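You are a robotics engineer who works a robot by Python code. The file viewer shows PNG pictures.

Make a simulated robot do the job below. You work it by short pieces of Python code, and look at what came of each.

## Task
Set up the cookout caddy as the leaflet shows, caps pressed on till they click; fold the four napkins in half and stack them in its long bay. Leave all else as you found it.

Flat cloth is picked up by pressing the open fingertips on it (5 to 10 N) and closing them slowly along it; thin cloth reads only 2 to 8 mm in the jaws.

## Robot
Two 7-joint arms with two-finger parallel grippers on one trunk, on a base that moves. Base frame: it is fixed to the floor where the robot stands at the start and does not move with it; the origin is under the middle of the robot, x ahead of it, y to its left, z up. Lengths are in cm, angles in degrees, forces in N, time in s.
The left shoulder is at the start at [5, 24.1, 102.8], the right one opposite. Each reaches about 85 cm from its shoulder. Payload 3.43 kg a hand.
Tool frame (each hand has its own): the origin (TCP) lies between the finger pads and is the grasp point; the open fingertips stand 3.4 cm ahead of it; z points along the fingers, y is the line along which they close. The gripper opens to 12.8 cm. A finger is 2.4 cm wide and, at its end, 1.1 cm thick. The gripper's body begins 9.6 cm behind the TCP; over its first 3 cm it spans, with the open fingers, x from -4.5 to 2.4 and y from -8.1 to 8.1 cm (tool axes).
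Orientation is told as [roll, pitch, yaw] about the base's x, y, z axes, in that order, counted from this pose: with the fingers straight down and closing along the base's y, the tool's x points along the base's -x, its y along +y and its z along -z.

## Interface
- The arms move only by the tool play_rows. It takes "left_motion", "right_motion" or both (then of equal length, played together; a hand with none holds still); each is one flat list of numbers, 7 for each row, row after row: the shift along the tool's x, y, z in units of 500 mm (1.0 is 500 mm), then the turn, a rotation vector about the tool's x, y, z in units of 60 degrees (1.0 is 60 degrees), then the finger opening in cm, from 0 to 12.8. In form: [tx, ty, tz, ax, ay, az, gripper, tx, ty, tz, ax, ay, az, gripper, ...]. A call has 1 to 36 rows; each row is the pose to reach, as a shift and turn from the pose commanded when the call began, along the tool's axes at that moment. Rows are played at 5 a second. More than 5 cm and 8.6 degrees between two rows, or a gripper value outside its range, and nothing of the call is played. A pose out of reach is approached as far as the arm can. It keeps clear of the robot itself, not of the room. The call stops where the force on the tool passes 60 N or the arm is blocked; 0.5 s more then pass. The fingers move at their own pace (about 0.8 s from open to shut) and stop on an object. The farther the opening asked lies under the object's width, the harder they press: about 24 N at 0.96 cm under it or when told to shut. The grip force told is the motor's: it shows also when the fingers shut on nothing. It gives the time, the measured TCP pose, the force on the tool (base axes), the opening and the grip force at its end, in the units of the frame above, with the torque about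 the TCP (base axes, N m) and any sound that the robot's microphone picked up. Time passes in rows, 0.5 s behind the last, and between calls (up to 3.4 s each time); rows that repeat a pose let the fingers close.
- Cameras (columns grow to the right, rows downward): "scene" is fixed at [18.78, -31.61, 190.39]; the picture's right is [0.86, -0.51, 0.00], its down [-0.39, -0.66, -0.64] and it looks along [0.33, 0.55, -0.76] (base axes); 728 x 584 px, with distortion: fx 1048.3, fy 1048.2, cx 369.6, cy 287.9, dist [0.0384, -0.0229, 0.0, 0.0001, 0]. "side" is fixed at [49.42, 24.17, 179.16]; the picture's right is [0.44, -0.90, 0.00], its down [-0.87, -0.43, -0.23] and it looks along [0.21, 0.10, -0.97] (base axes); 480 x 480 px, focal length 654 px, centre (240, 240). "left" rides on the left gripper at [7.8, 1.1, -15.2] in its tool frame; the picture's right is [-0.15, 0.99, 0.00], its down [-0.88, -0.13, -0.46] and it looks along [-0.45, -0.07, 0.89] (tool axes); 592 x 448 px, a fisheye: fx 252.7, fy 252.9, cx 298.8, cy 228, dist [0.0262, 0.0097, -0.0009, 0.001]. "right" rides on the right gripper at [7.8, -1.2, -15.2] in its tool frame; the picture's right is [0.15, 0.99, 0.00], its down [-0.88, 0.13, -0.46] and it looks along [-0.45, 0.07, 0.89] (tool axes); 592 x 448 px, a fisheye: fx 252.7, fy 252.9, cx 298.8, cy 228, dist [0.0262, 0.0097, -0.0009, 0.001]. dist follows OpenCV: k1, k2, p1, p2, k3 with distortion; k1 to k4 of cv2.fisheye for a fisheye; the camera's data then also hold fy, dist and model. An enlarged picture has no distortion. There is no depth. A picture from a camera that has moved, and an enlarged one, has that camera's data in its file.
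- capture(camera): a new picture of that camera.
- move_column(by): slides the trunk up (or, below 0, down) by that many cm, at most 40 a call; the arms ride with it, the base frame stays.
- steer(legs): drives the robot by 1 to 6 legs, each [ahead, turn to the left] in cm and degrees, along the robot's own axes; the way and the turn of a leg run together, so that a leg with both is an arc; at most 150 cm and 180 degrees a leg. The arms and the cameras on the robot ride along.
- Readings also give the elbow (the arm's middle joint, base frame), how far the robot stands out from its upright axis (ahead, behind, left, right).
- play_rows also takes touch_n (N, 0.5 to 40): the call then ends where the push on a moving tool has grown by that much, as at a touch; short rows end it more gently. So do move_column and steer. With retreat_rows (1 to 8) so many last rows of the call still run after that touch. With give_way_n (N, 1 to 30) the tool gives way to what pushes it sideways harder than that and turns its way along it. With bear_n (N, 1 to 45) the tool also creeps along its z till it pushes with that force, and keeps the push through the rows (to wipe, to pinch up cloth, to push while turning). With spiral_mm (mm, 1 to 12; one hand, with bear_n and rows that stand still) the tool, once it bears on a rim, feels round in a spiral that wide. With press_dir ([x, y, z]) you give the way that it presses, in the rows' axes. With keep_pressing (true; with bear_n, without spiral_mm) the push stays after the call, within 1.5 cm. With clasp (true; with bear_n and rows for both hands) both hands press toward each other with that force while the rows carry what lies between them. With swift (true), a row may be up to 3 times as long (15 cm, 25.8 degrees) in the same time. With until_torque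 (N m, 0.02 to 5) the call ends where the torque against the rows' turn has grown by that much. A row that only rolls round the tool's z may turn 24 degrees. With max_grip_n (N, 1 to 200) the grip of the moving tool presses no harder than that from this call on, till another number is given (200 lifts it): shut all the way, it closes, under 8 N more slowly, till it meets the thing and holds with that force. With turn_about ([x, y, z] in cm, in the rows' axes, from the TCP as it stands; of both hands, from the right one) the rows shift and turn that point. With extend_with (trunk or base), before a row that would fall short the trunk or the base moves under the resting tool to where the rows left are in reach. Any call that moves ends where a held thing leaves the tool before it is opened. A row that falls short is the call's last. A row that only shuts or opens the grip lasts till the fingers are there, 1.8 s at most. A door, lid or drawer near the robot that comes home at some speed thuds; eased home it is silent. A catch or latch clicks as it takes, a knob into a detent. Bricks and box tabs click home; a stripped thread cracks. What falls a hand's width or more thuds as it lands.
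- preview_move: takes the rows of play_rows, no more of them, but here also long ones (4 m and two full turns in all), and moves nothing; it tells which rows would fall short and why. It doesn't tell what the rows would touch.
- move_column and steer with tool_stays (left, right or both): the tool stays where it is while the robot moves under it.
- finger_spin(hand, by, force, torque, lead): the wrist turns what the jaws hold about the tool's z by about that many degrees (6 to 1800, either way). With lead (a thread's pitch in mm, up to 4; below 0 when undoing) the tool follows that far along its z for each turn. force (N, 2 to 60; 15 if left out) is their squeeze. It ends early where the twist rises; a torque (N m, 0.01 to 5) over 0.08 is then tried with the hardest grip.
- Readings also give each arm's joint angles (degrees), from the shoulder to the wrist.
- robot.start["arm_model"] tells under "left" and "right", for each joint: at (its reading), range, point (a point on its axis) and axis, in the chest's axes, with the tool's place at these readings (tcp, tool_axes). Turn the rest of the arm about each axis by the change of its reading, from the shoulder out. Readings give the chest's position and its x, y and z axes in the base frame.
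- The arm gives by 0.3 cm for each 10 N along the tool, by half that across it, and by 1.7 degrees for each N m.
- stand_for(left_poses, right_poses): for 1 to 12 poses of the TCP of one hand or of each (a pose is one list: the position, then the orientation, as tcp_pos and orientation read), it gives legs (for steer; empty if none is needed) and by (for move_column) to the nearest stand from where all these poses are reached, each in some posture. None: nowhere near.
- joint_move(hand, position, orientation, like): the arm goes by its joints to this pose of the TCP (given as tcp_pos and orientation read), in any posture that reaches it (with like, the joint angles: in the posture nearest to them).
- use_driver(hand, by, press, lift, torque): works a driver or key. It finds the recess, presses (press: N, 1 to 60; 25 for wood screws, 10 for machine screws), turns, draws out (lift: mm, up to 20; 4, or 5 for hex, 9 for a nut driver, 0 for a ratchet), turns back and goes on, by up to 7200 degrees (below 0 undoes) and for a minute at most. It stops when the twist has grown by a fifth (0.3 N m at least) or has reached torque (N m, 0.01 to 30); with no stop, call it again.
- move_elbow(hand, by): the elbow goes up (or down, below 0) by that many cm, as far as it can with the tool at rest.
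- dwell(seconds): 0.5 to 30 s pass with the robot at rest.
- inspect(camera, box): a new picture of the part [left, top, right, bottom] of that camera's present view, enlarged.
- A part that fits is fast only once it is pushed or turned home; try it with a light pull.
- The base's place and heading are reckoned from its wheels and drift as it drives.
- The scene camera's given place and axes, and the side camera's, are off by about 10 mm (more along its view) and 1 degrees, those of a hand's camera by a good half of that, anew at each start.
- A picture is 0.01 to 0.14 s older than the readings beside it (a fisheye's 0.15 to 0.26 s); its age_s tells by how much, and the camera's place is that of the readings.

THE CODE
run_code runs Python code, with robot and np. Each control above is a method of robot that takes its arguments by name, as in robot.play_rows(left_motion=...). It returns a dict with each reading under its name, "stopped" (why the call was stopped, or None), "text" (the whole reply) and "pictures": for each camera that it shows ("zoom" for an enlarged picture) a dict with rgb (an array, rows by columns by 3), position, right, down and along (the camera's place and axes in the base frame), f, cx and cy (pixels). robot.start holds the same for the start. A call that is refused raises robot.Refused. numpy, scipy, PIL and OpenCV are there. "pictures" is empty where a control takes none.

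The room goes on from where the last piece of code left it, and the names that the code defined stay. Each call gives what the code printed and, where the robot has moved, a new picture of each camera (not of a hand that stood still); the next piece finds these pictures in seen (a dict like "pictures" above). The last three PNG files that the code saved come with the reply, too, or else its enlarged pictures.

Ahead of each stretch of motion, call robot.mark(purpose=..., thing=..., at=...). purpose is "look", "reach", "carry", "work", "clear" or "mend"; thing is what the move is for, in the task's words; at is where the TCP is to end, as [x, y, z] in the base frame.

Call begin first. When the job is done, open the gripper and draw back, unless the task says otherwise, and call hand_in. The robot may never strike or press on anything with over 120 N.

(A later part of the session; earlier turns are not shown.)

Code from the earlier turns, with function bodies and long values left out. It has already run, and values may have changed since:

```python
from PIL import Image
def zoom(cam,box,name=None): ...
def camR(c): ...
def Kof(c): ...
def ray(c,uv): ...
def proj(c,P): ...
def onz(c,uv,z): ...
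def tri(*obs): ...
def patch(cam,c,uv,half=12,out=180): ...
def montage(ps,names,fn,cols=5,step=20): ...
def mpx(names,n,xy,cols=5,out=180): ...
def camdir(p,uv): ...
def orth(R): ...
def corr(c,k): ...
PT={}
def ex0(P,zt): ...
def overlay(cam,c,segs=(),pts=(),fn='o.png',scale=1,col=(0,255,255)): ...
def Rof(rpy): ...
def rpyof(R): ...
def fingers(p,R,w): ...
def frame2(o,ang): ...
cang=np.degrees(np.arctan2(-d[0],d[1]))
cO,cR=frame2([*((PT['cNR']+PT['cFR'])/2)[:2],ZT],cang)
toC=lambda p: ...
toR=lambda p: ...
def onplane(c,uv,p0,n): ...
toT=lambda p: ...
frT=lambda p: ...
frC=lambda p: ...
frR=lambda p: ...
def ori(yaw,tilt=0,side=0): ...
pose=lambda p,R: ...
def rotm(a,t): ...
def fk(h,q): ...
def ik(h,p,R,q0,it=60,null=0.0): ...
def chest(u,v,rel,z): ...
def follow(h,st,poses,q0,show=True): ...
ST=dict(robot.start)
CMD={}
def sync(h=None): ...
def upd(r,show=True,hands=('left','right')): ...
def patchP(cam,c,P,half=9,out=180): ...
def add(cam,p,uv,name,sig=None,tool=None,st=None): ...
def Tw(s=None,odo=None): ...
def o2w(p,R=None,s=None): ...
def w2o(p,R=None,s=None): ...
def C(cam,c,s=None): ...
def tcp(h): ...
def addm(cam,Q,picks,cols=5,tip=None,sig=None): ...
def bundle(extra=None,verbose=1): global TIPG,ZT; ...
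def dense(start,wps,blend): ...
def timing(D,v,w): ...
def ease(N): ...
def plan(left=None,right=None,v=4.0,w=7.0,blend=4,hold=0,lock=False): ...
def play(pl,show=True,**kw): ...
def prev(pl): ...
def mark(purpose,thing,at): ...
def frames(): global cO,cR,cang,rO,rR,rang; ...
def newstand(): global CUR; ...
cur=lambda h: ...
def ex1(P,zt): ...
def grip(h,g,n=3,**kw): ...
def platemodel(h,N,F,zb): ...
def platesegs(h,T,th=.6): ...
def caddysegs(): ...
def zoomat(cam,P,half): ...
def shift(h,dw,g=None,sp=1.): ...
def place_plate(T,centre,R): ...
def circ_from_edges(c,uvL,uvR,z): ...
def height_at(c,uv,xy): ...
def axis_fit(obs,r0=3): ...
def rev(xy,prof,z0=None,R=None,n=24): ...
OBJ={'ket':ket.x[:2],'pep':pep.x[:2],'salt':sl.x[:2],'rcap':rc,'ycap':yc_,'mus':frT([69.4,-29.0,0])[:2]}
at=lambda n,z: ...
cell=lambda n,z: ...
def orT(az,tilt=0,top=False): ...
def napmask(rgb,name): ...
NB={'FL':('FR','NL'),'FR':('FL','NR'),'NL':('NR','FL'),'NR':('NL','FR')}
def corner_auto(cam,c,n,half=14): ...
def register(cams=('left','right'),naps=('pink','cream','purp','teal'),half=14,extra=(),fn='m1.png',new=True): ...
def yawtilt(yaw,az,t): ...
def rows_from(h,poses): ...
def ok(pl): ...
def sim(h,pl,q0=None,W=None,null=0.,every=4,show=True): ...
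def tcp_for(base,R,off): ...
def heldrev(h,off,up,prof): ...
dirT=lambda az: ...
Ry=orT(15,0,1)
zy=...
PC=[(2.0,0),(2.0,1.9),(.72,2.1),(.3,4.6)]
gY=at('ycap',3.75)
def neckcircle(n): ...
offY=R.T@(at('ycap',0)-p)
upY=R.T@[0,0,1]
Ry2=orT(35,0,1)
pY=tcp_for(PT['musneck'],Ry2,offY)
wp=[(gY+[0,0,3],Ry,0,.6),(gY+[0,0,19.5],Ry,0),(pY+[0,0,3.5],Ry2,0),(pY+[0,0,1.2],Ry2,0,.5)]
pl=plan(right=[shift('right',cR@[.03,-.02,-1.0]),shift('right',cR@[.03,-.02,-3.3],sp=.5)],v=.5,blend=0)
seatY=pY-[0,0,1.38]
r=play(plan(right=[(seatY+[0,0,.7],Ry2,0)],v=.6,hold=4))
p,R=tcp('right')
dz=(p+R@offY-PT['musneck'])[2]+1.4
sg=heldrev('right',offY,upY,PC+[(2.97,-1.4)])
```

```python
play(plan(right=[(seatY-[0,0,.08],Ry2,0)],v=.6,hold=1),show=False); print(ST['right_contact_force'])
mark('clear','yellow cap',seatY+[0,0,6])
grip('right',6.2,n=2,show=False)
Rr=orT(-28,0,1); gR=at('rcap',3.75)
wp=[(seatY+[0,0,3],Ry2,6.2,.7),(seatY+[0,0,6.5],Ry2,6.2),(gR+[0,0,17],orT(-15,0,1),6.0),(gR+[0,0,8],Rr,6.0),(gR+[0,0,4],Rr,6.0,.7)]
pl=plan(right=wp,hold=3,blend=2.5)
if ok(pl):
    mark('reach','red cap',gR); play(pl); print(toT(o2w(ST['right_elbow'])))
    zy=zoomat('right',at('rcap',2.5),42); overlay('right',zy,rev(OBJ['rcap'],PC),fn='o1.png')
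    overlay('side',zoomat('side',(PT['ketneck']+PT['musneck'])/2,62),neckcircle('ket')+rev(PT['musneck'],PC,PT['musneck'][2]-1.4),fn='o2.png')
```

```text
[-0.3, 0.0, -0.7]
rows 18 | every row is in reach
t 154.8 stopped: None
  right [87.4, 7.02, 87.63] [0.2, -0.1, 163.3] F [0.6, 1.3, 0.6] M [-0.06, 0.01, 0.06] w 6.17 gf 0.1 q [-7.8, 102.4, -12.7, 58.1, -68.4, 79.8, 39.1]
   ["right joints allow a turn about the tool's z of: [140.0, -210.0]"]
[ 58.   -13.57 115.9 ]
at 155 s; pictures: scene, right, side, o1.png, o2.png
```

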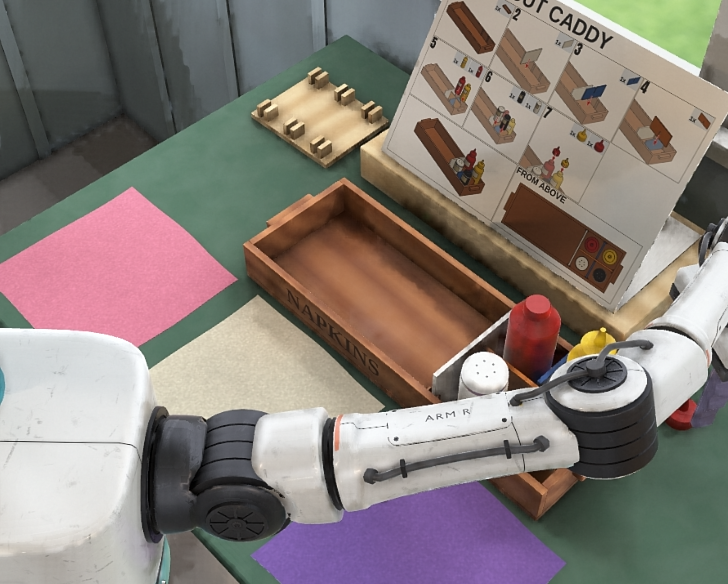

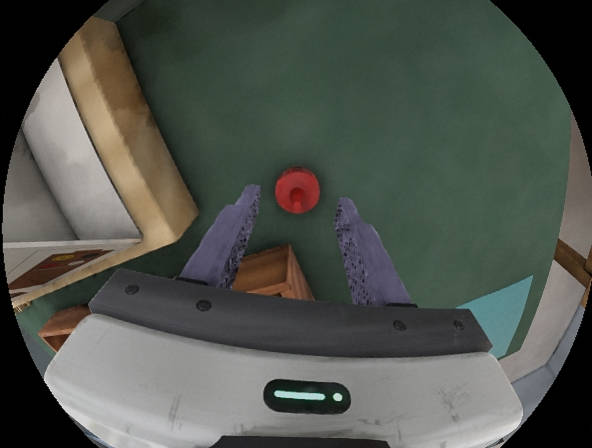

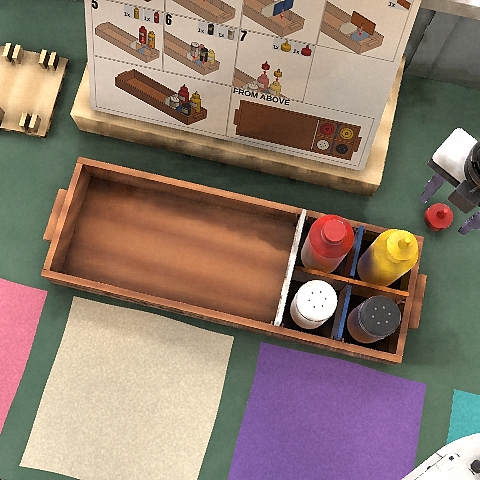

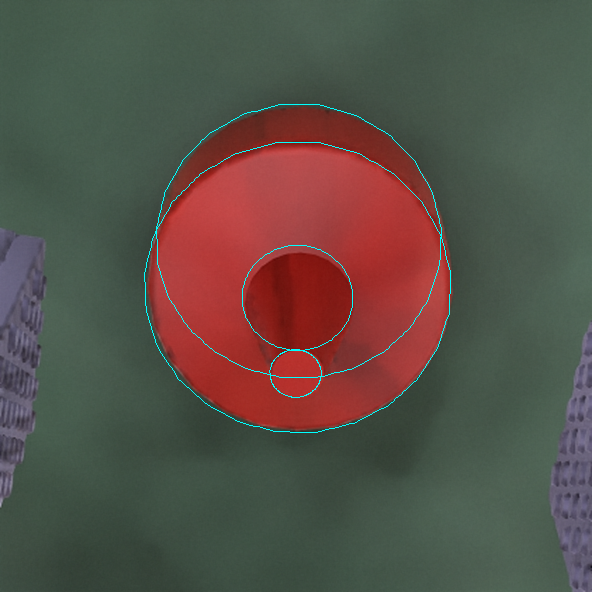

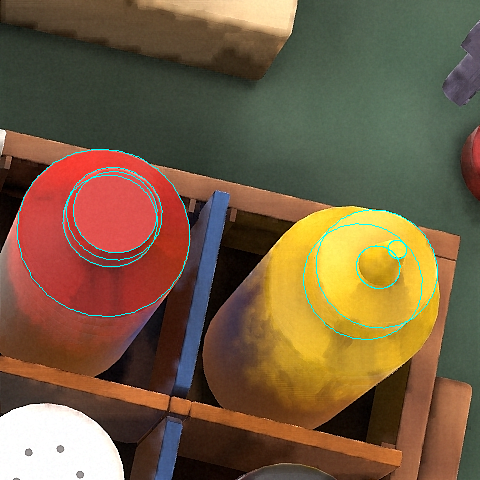

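```python
play(plan(right=[(gR+[0,0,2],Rr,5.9),(gR,Rr,5.8,.7)],v=2,blend=1),show=False); grip('right',0.0,n=3)
p,R=tcp('right'); offR=R.T@(at('rcap',0)-p); upR=R.T@[0,0,1]; print(offR,upR); offR[1]=0
Rr2=orT(20,0,1); pR=tcp_for(PT['ketneck'],Rr2,offR)
wp=[(gR+[0,0,3],Rr,0,.6),(gR+[0,0,22.5],orT(-15,0,1),0),(pR+[0,0,5.5],Rr2,0),(pR+[0,0,1.2],Rr2,0,.5)]
pl=plan(right=wp,hold=3,v=3.8,blend=2.5)
if ST['right_width']>3.5 and ok(pl):
    mark('carry','red cap',pR); play(pl); print(toT(o2w(ST['right_elbow'])))
    p,R=tcp('right'); print('cap - neck',cR.T@(p+R@offR-PT['ketneck']),cR.T@R@upR)
    sg=heldrev('right',offR,upR,PC)+neckcircle('ket')
    zy2=zoomat('right',PT['ketneck']+[0,0,1],55); overlay('right',zy2,sg,fn='o1.png'); overlay('scene',zoomat('scene',PT['ketneck']+[0,0,1],48),sg,fn='o3.png')
```

```text
t 157.4 stopped: None
  right [87.44, 6.99, 83.59] [0.2, 0.0, 163.3] F [-0.4, -0.6, 0.6] M [0.33, -0.14, -0.21] w 3.63 gf 23.3 q [-13.8, 97.9, -7.0, 57.7, -72.1, 77.0, 39.7]
   ["right joints allow a turn about the tool's z of: [140.0, -210.0]"]
[ 0.01 -0.03  3.76] [ 0.  0. -1.]
rows 19 | every row is in reach
t 161.3 stopped: None
  right [73.92, 21.08, 101.36] [-0.1, 0.1, -148.9] F [1.7, 0.0, 0.5] M [0.14, 0.37, 0.2] w 3.85 gf 23.8 q [7.0, 114.4, -3.6, 92.5, -65.6, 92.4, 26.5]
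   ["right joints allow a turn about the tool's z of: [170.0, -200.0]"]
[ 54.9  -13.78 122.8 ]
cap - neck [-0.05  0.05  1.22] [ 0.   -0.01  1.  ]
at 161 s; pictures: scene, right, side, o1.png, o3.png
```

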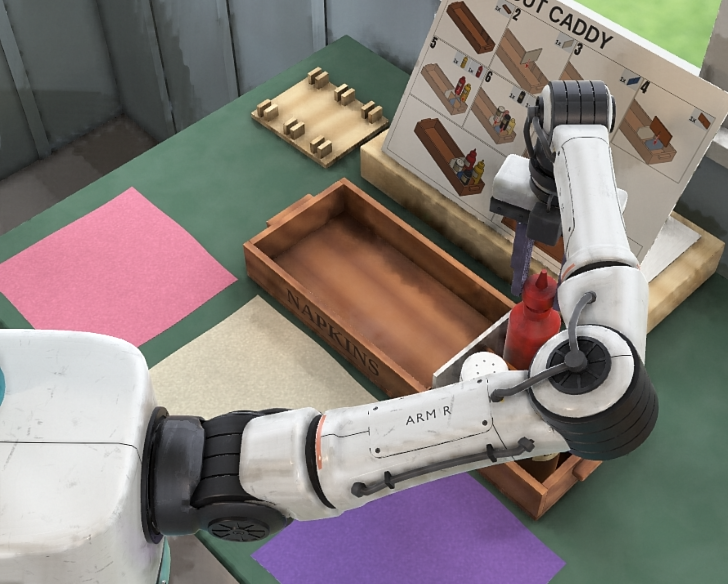

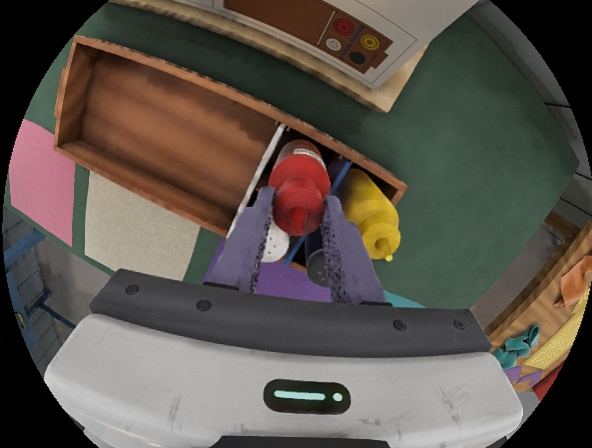

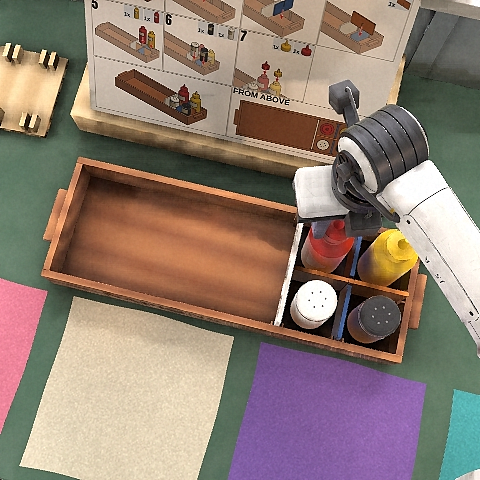

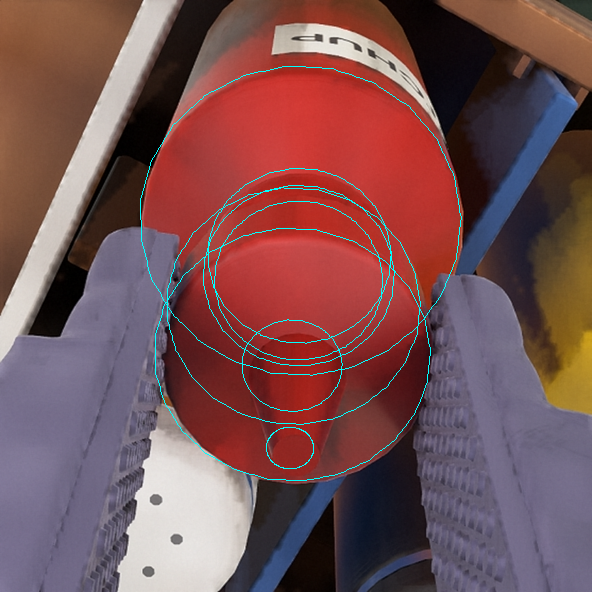

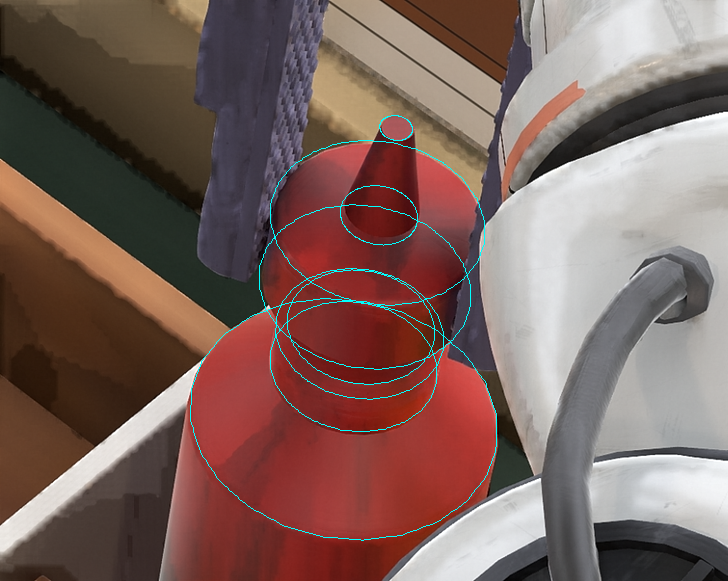

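```python
mark('work','red cap',pR-[0,0,1.4])
pl=plan(right=[shift('right',cR@[.04,-.03,-1.0]),shift('right',cR@[.04,-.03,-3.3],sp=.5)],v=.5,blend=0)
r=play(pl,touch_n=28)
p,R=tcp('right'); d=p+R@offR-PT['ketneck']; print('cap - neck',cR.T@d,cR.T@R@upR)
seatR=pR+[0,0,d[2]+.04]
if 'snap' in r['text'] or 'click' in r['text']:
    r=play(plan(right=[(seatR+[0,0,.7],Rr2,0)],v=.6,hold=4))
    sg=heldrev('right',offR,upR,PC+[(2.97,-1.4)])
    overlay('right',zoomat('right',PT['ketneck']+[0,0,1],55),sg,fn='o1.png'); overlay('scene',zoomat('scene',PT['ketneck']+[0,0,0],48),sg,fn='o2.png')
```

```text
t 164.3 stopped: None
  right [73.94, 21.06, 98.79] [0.0, 0.4, -148.8] F [-1.1, 0.5, 13.6] M [-0.12, 0.02, 0.23] w 3.86 gf 23.9 q [8.0, 112.2, -6.9, 94.6, -68.0, 89.6, 27.3]
   ["right joints allow a turn about the tool's z of: [170.0, -200.0]", 'heard: snap']
  ! right off by [-0.09  0.03  0.75]
cap - neck [-0.01  0.03 -1.35] [-0.01 -0.01  1.  ]
t 166.0 stopped: None
  right [74.01, 21.05, 99.38] [-0.1, 0.1, -148.9] F [0.9, 1.2, -5.8] M [-0.19, 0.26, 0.03] w 3.86 gf 23.9 q [7.6, 112.9, -6.0, 94.0, -67.2, 90.4, 27.1]
   ["right joints allow a turn about the tool's z of: [170.0, -200.0]"]
at 166 s; pictures: scene, right, side, o1.png, o2.png
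```

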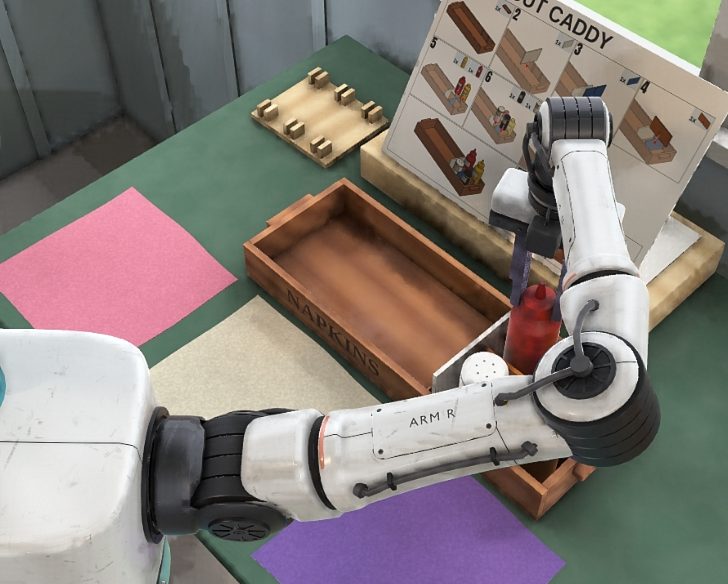

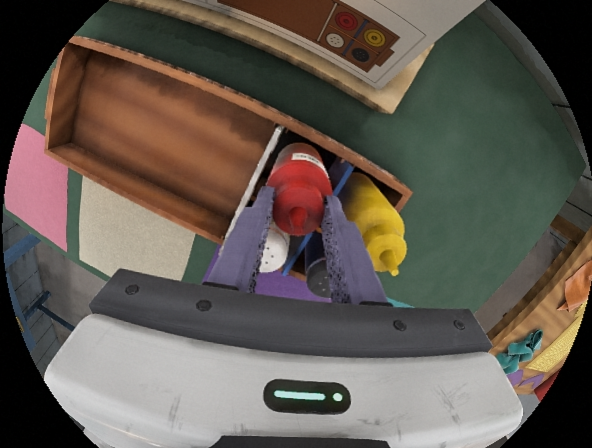

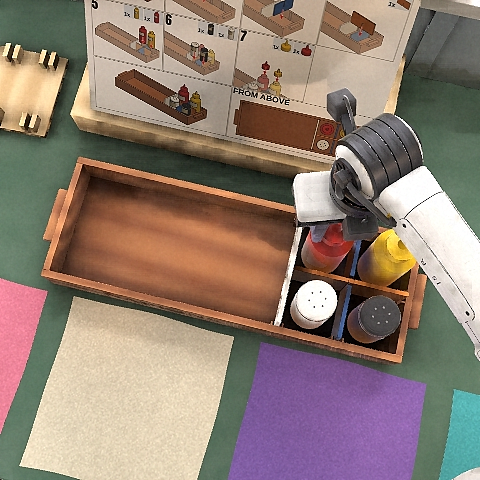

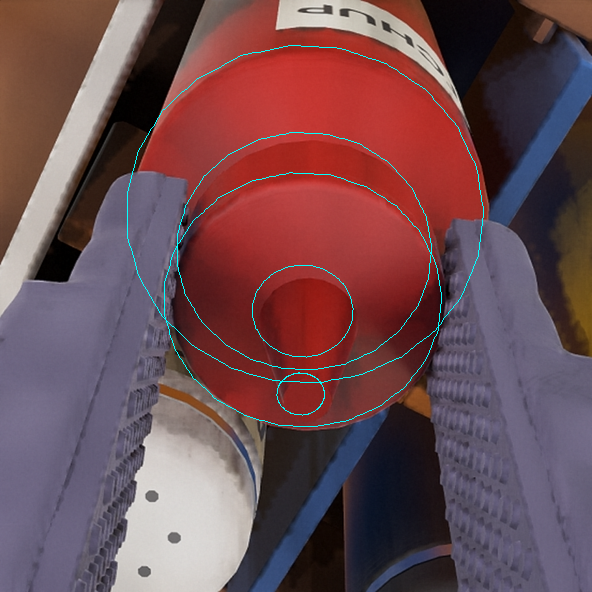

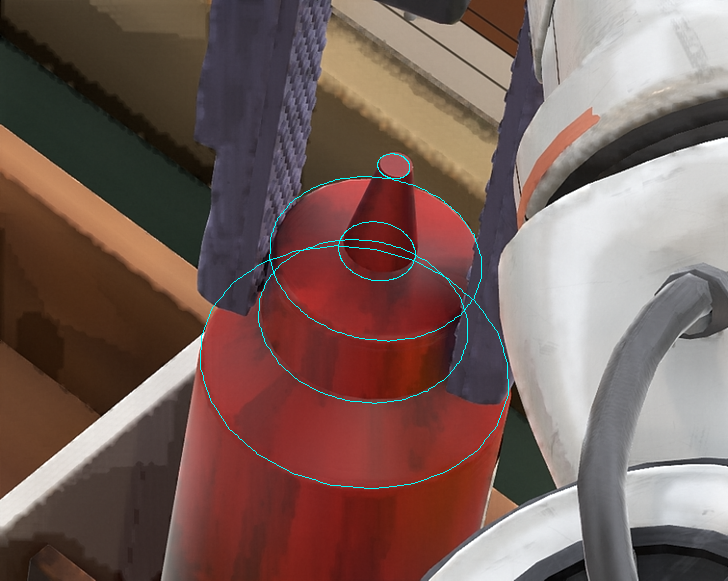

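```python
play(plan(right=[(seatR-[0,0,.08],Rr2,0)],v=.6,hold=1),show=False); print(ST['right_contact_force'])
mark('clear','red cap',seatR+[0,0,7])
grip('right',6.0,n=2,show=False)
pl=plan(right=[(seatR+[0,0,3],Rr2,6.0,.7),(seatR+[0,0,7],Rr2,5.6),(frT([62,14,ZT+25]),orT(55,0,1),5.2)],blend=2.5)
if ok(pl):
    play(pl)
    a=zoomat('scene',frC([0,9,10]),100); Image.fromarray(a['rgb']).save('z1.png')
    NAP={n:np.mean([PT[n+k] for k in NB],axis=0) for n in('pink','cream','purp')}
    print({n:toT(p) for n,p in NAP.items()})
    mark('reach','pink napkin',NAP['pink']+frT([0,-10,3.4]))
    r=upd(robot.steer(legs=[[0,-31]])); sync(); print(r['robot x, y, heading'],r['chest position'])
```

```text
[-0.8, 0.8, -0.5]
rows 10 | every row is in reach
t 170.5 stopped: None
  right [57.92, 25.33, 104.84] [0.1, 0.1, -114.0] F [1.2, 1.3, 0.0] M [-0.18, 0.14, -0.1] w 5.26 gf 0.0 q [13.2, 117.9, 8.5, 119.3, -55.2, 94.9, 20.5]
   ["right joints allow a turn about the tool's z of: [170.0, -200.0]"]
{'pink': array([49.03, 57.88, 80.04]), 'cream': array([49.37, 28.9 , 80.03]), 'purp': array([49.71, -0.08, 80.03])}
t 172.6 stopped: None
  left [41.67, 66.18, 106.05] [0.0, -10.4, -25.5] F [1.8, -1.3, 0.1] M [0.04, 0.31, -0.06] w 3.93 gf 0.0 q [-36.5, 137.0, 47.1, 89.8, 129.5, -80.1, -20.1]
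  right [53.61, 0.24, 104.8] [-0.1, 0.1, -144.4] F [0.2, -0.2, 0.2] M [-0.1, 0.02, -0.16] w 5.26 gf 0.2 q [13.2, 117.8, 8.5, 119.2, -55.2, 94.9, 20.5]
[9.36, 21.05, 26.6] [9.49, 20.8, 109.92]
at 173 s; pictures: scene, right, left, side, z1.png
```

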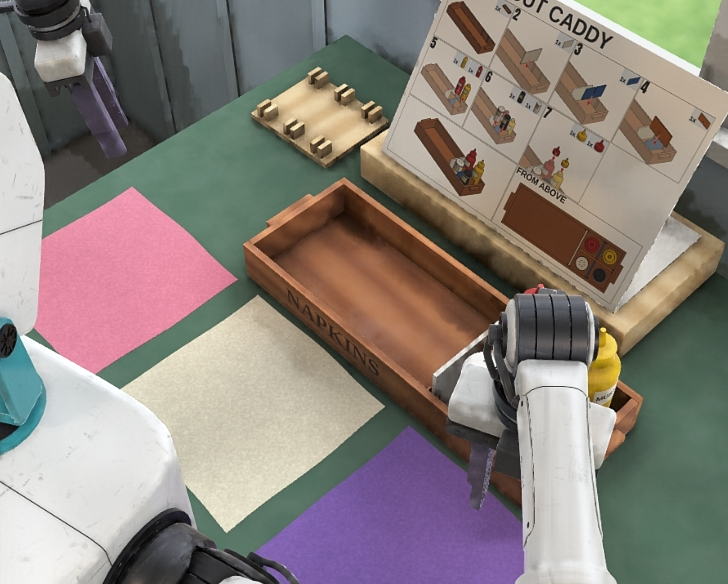

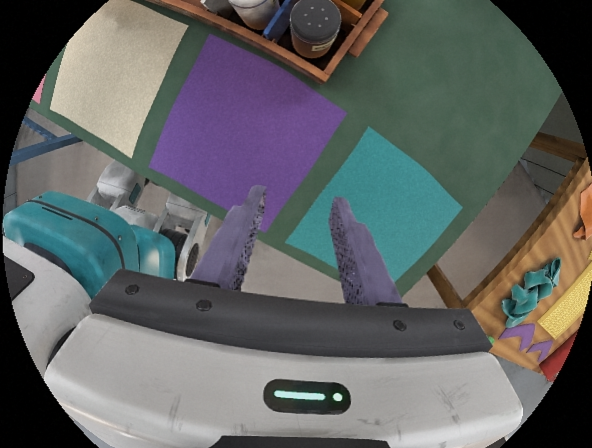

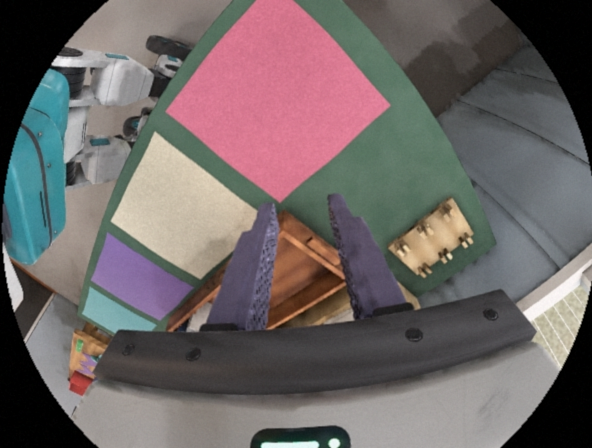

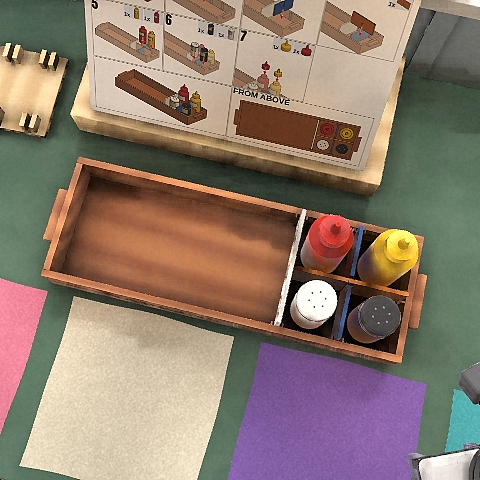

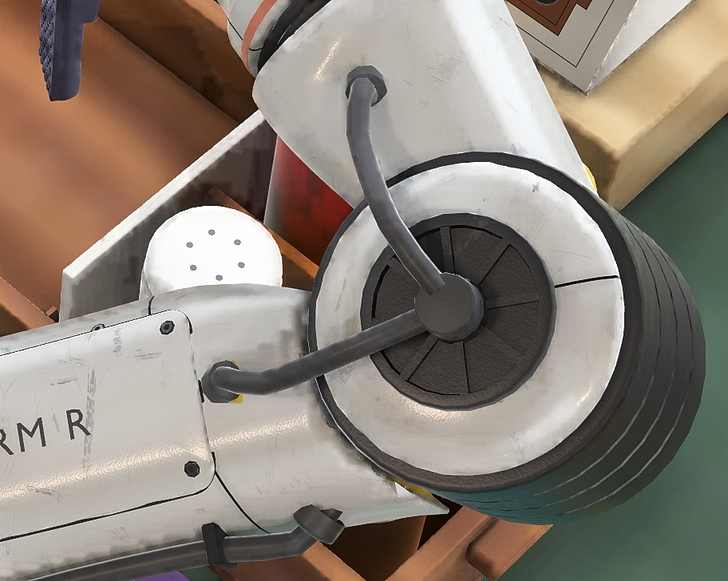

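```python
PT['tealFR']=PT['tealFL']+PT['tealNR']-PT['tealNL']
register(half=20,fn=None)
NAP['teal']=np.mean([PT['teal'+k] for k in NB],axis=0)
def napframe(n):
    d=PT[n+'FL']-PT[n+'FR']+PT[n+'NL']-PT[n+'NR']; d[2]=0; d/=np.linalg.norm(d); return np.r_[NAP[n][:2],ZT],d,np.degrees(np.arctan2(d[1],d[0]))
c0,dv,an=napframe('pink'); Rn=ori(an-180); print(an)
HS=10.0; OPEN=5.0
gl,gr=c0+dv*HS+[0,0,3.6],c0-dv*HS+[0,0,3.6]
wl_=[(gl+[0,0,10],Rn,OPEN),(gl+[0,0,2.5],Rn,OPEN)]
for zmid in(11,15):
    wr_=[(frT([51,4,ZT+zmid]),orT(55,0,1),OPEN),(frT([50,36,ZT+9]),orT(84,0,1),OPEN),(gr+[0,0,2.5],Rn,OPEN)]
    pl=plan(left=wl_,right=wr_,hold=3,blend=6)
    if ok(pl): break
sim('right',pl,null=.02,every=3); sim('left',pl,null=.02,every=5);
```

```text
odo [-0.2   0.59] 0.5 [('lpinkFL', 0.4), ('lpinkFR', 0.3), ('lpinkNR', 0.6), ('lcreamFR', 0.4), ('lcreamNL', 0.7), ('lcreamNR', 0.2), ('lpurpFL', 0.1), ('lpurpFR', 0.4), ('lpurpNL', 0.3), ('lpurpNR', 0.5), ('ltealFL', 0.4), ('ltealNL', 0.6), ('ltealNR', 1.2), ('rcreamFR', 0.4), ('rcreamNR', 0.3), ('rpurpFL', 0.5), ('rpurpFR', 0.9), ('rpurpNL', 0.3), ('rpurpNR', 0.3), ('rtealFL', 0.5), ('rtealFR', 0.3), ('rtealNL', 0.3), ('rtealNR', 33.0)]
102.19560943127269
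rows 22 | right hand would fall short: row 10, 11, 12, 13, 14, 15, 16, 17, 18, 19, 20, 21, 22 (row 10: joint 1, 2 at its end (1 is at the shoulder); short by 0.5 cm and 0.0 degrees; no clear posture reaches the last pose from here; it does with the tool turned by [8.0, 13.0, 0.0] degrees about the base axes; with extend_with the robot looks for a place from which the rows are in reach)
rows 21 | right hand would fall short: row 10, 11, 12, 13, 14, 15, 16, 17, 18, 19, 20, 21 (row 10: joint 1, 2 at its end (1 is at the shoulder); short by 3.0 cm and 3.0 degrees; no clear posture reaches the last pose from here; it does with the tool turned by [8.0, 13.0, 0.0] degrees about the base axes; with extend_with the robot looks for a place from which the rows are in reach)
2 [ -1 122  17 127 -55  83  18] err 0.0 elbow [ 33.44 -27.54 126.8 ] wrist [ 51.94  -3.99 124.12]
5 [-25 137  34 131 -56  64  15] err 0.0 elbow [ 40.89 -19.8  130.36] wrist [ 51.     5.88 118.4 ]
8 [-58 145  67 121 -68  74  27] err 1.2 elbow [ 50.82 -12.83 123.39] wrist [ 51.28  16.36 116.18]
11 [-64 145  75 108 -72  74  25] err 14.4 elbow [ 52.03 -12.43 121.06] wrist [ 56.77  17.16 118.57]
14 [-64 145  75  99 -73  70  22] err 28.3 elbow [ 52.03 -12.43 121.06] wrist [ 61.06  16.24 120.17]
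17 [-64 145  74  96 -75  68  23] err 37.1 elbow [ 52.03 -12.43 121.05] wrist [ 62.95  15.59 120.76]
20 [-64 145  74  96 -75  68  23] err 37.1 elbow [ 52.03 -12.43 121.05] wrist [ 62.95  15.59 120.76]
4 [-41 132  48  91 124 -82 -38] err 0.0 elbow [ 21.04  68.92 125.51] wrist [ 50.4   62.5  125.58]
9 [-44 127  45  93 118 -82 -61] err 0.0 elbow [ 20.19  70.51 123.13] wrist [ 49.77  65.7  120.81]
14 [-49 124  40  94 111 -75 -79] err 0.0 elbow [ 19.95  71.53 120.97] wrist [ 48.99  67.85 114.16]
19 [-52 125  36  95 110 -68 -79] err 0.0 elbow [ 21.12  71.45 120.25] wrist [ 48.98  67.88 109.53]
20 [-52 126  35  95 111 -68 -79] err 0.0 elbow [ 21.16  71.4  120.36] wrist [ 48.98  67.88 109.53]
at 173 s; pictures: scene, side, 550_zoom.png, 551_zoom.png, 552_zoom.png
```

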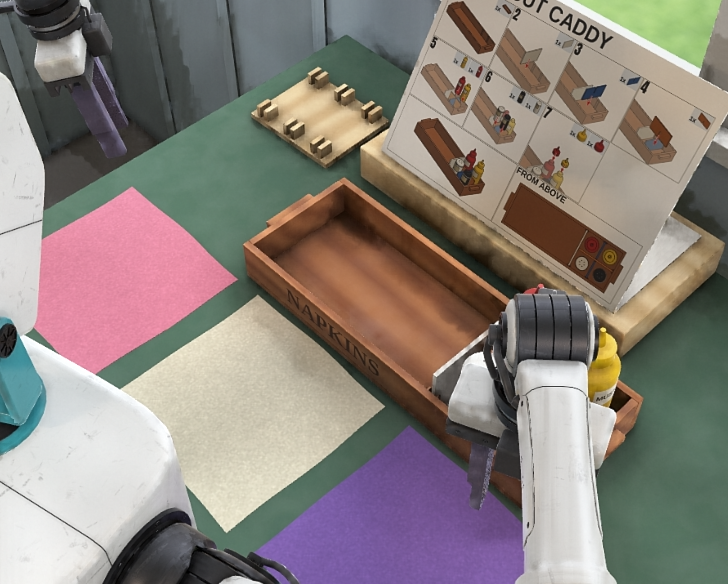

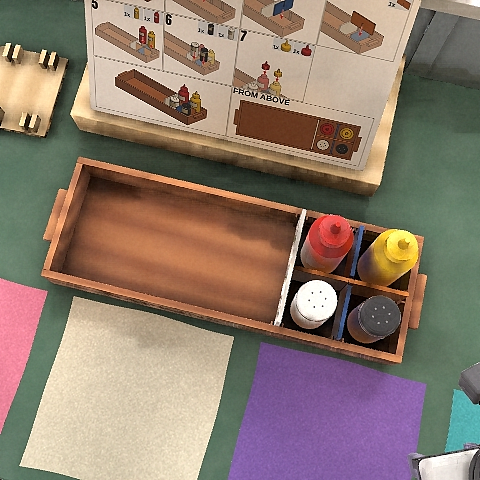

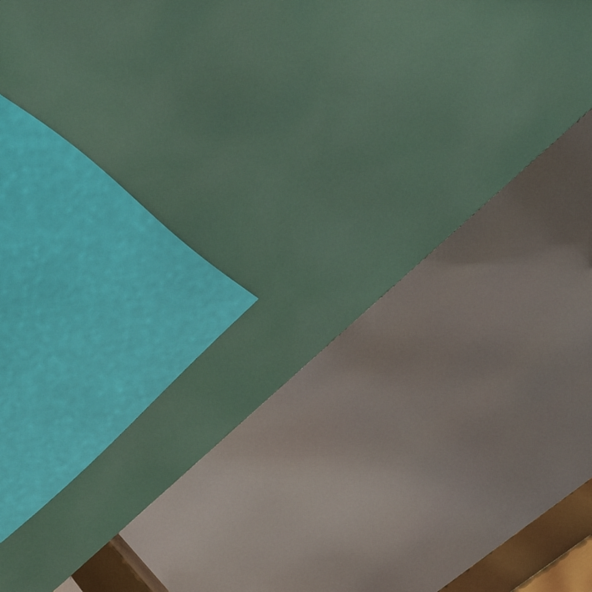

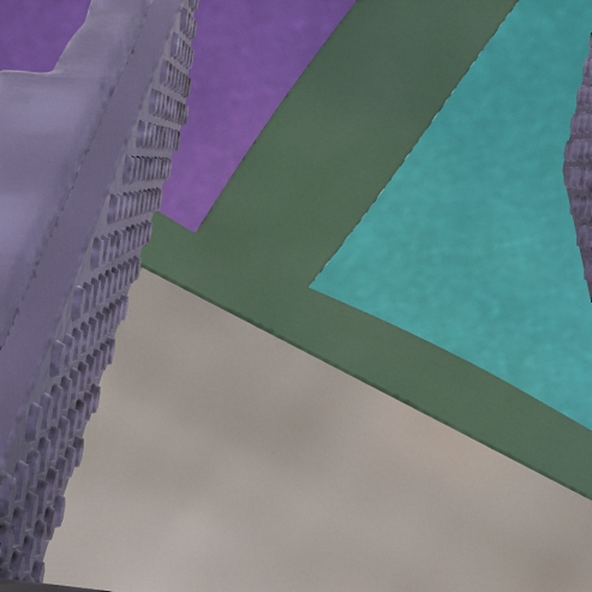

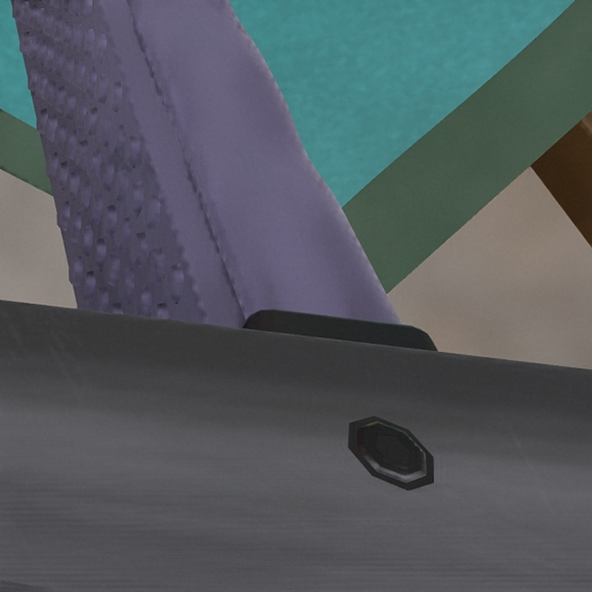

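```python
c0,dv,an=napframe('cream'); Rn=ori(an-180); print(an)
gl,gr=c0+dv*HS+[0,0,3.6],c0-dv*HS+[0,0,3.6]
cp=np.array(ST['chest position']);cRm=orth(np.array(ST['chest axes']).T)
def posture(h,p,R,q0):
    po,Ro_=w2o(p,R); q,e,P=ik(h,cRm.T@(po-cp),cRm.T@Ro_,q0,it=80,null=.02); print(h,np.round(q).astype(int),round(e,2),'elbow',toT(o2w(cp+cRm@P[3]))); return q
qL=posture('left',gl+[0,0,4],Rn,[110,35,-95,105,80,-80,-30]); qR=posture('right',gr+[0,0,4],Rn,[110,35,-95,115,-80,80,-20])
BY=35.3
def bay(x,side,z,t):
    """pose with the fingertips' middle at caddy x, z; fingers leaning away by t"""
    R=yawtilt(cang-12-90,cang-12,t); return frC([x,BY+side*HS,z])-R[:,2]*3.4,R
st=(o2w(cp),Tw()[0]@cRm)
for h,s,g,q in(('left',1,gl,qL),('right',-1,gr,qR)):
    follow(h,st,[('pinch',g,Rn),('lift',g+[0,0,18],Rn),('over',*bay(0,s,19,18)),('far',*bay(6.5,s,12,25)),('near',*bay(-4,s,2.5,12))],q)
def jm(h,p,R,q):
    po,Ro_=w2o(p,R); r=robot.joint_move(hand=h,position=[float(v) for v in po],orientation=[float(v) for v in rpyof(Ro_)],like=[float(v) for v in q]); upd(r,hands=[h]); CMD[h]=[po,Ro_,CMD[h][2]]; print(toT(o2w(ST[h+'_elbow'])),np.array(ST[h+'_tcp_pos'])-po); return r
for h,q in(('left',qL),('right',qR)):
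    q0=np.array(ST[h+'_joint angles'])
    print(h,[toT(o2w(cp+cRm@fk(h,q0+(q-q0)*s)[0])).round(0) for s in np.linspace(0,1,7)])
```

```text
102.1954084456663
left [ 99  32 -98 112  96 -84 -26] 0.0 elbow [ 34.41  64.83 113.96]
right [ 105   32 -103  122  -82   79   13] 0.0 elbow [ 54.07 -10.3  116.54]
pinch     [  94   32 -100  112   90  -82  -25] err 0.00 d 37.6 elbow [ 34.73  64.82 111.4 ]
lift      [115  31 -92 105 114 -95 -30] err 0.00 d 40.4 elbow [ 32.67  63.69 121.65]
over      [108  11 -92  63  94 -85 -52] err 0.00 d 54.1 elbow [ 39.48  54.98 119.2 ]
far       [ 97   7 -90  55  81 -74 -54] err 0.00 d 55.9 elbow [ 41.4   53.26 113.62]
near      [ 89  16 -90  75  80 -81 -45] err 0.00 d 50.9 elbow [ 39.75  57.75 109.19]
pinch     [  99   31 -105  122  -89   77   14] err 0.00 d 33.2 elbow [ 54.66  -9.99 113.53]
lift      [121  32 -94 114 -61  91   7] err 0.00 d 36.4 elbow [ 51.25 -11.09 123.68]
over      [ 117   29 -102   86  -84   87  -20] err 0.00 d 47.3 elbow [ 52.48  -9.26 122.13]
far       [ 106   28 -103   83  -99   78  -20] err 0.00 d 48.5 elbow [ 54.27  -8.55 117.27]
near      [  97   32 -101   96  -97   80  -11] err 0.00 d 43.9 elbow [ 54.67 -10.32 112.7 ]
left [array([ 54.,  57., 106.]), array([ 46.,  71., 105.]), array([41., 74., 98.]), array([43., 67., 90.]), array([48., 54., 88.]), array([50., 43., 88.]), array([49., 39., 87.])]
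right [array([ 53., -10., 105.]), array([ 54.,  -9., 100.]), array([54., -3., 96.]), array([54.,  5., 93.]), array([52., 13., 91.]), array([50., 18., 90.]), array([49., 19., 87.])]
at 173 s; pictures: none, as the robot has not moved
```

```python
mark('reach','cream napkin',gl); jm('left',gl+[0,0,6.5],Rn,[101,32,-98,111,99,-86,-26])
mark('reach','cream napkin',gr); jm('right',gr+[0,0,6.5],Rn,[107,32,-102,121,-79,81,12])
register(half=14,fn='m1.png');
```

```text
t 178.1 stopped: None
  left [40.63, 47.5, 89.94] [-0.2, -0.1, -78.3] F [1.2, -2.0, -0.9] M [0.18, 0.14, 0.04] w 3.93 gf 0.1 q [99.4, 32.3, -93.8, 111.1, 98.1, -88.3, -26.4]
[ 34.23  64.98 114.1 ] [0.02 0.05 0.01]
t 181.6 stopped: None
  right [44.73, 27.89, 89.94] [-0.2, -0.1, -78.5] F [-0.9, 0.3, 0.6] M [-0.1, -0.27, 0.17] w 5.26 gf 0.1 q [105.3, 32.4, -98.8, 121.2, -79.0, 83.0, 12.1]
[ 53.94 -10.67 116.8 ] [0.07 0.02 0.01]
odo [-0.26  0.66] 0.22 [('lpinkFR', 0.7), ('lpinkNR', 1.7), ('lcreamFL', 1.3), ('lcreamNL', 1.8), ('rcreamFR', 3.0), ('rcreamNR', 2.2), ('rpurpFL', 3.1), ('rpurpNL', 1.5)]
at 182 s; pictures: scene, right, left, side, m1.png
```

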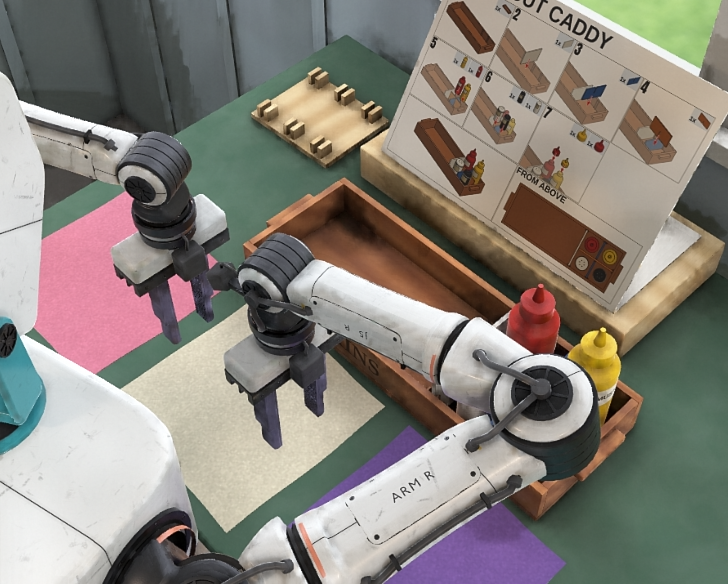

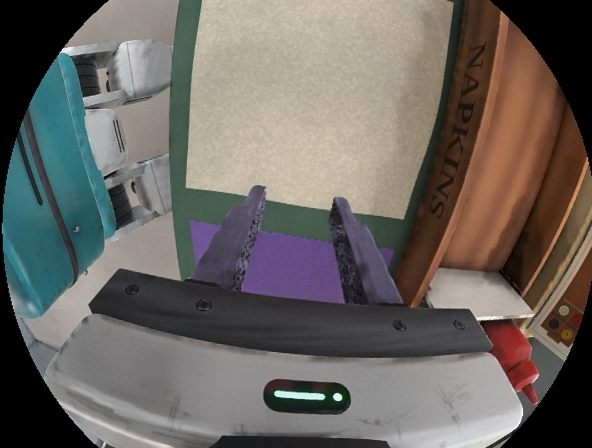

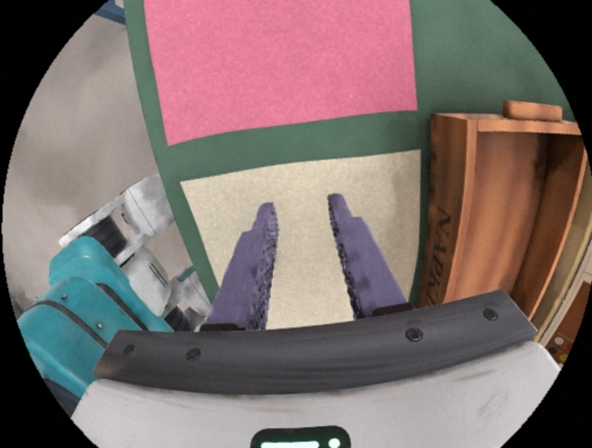

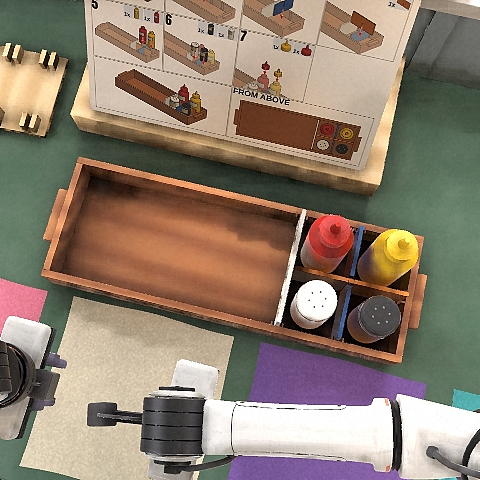

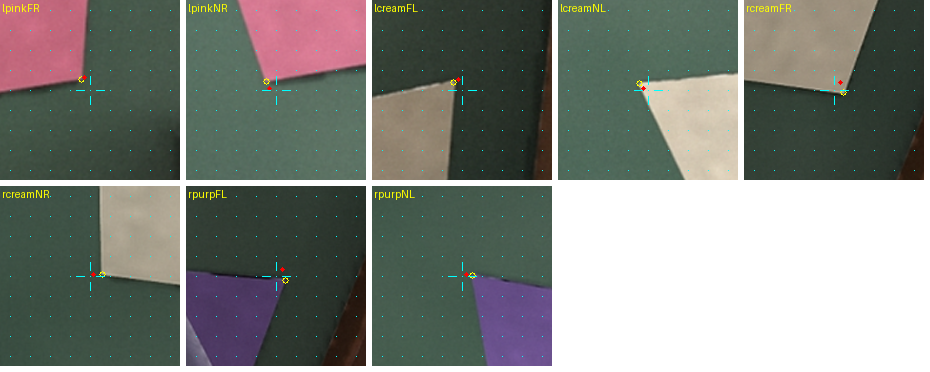

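```python
gl,gr=c0+dv*HS+[0,0,3.8],c0-dv*HS+[0,0,3.8]
pl=plan(left=[(gl,Rn,OPEN)],right=[(gr,Rn,OPEN)],v=2,hold=1); play(pl)
def pinch(n_bear=7,op=OPEN,hands=('left','right'),step=.5):
    gs=[op]*4+list(np.arange(op-step,.01,-step))+[0,0,0]
    return play({h:[(CMD[h][0],CMD[h][1],float(g)) for g in gs] for h in hands},bear_n=n_bear)
mark('work','cream napkin',c0+[0,0,3.5])
r=pinch()
print([tcp(h)[0][2]-3.4-ZT for h in('left','right')])
a=zoomat('scene',c0,110); Image.fromarray(a['rgb']).save('z1.png')
for h,fn in(('left','z2.png'),('right','z3.png')):
    p,R=tcp(h); Image.fromarray(zoomat(h,p+R[:,2]*3,70)['rgb']).save(fn)
```

```text
t 183.1 stopped: None
  left [40.53, 47.49, 83.6] [-0.2, -0.1, -78.3] F [2.6, -2.9, 2.1] M [0.42, 0.5, 0.1] w 4.93 gf 0.0 q [93.3, 32.0, -98.7, 111.5, 90.3, -82.5, -25.5]
  right [44.68, 27.98, 83.65] [-0.2, -0.1, -78.1] F [0.7, -0.6, 0.2] M [-0.04, -0.01, 0.03] w 4.97 gf 0.2 q [99.7, 31.1, -105.3, 121.3, -87.9, 77.0, 13.4]
   ["left joints allow a turn about the tool's z of: [140.0, -190.0]", "right joints allow a turn about the tool's z of: [160.0, -180.0]"]
t 186.8 stopped: None
  left [40.56, 47.48, 83.56] [0.3, -0.1, -78.0] F [1.8, -0.3, 8.1] M [-0.14, 0.08, 0.05] w 0.21 gf 24.1 q [93.2, 32.2, -98.7, 111.8, 89.7, -82.3, -25.0]
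  right [44.64, 27.97, 83.54] [0.0, 0.1, -77.9] F [-0.4, 0.2, 6.5] M [-0.17, -0.05, 0.09] w 0.21 gf 23.9 q [99.4, 31.2, -105.3, 121.5, -88.4, 76.9, 13.5]
   ["left joints allow a turn about the tool's z of: [140.0, -190.0]", "right joints allow a turn about the tool's z of: [160.0, -180.0]"]
[np.float64(0.3278647487055224), np.float64(0.3078647487055264)]
at 187 s; pictures: scene, right, left, side, z1.png, z2.png, z3.png
```

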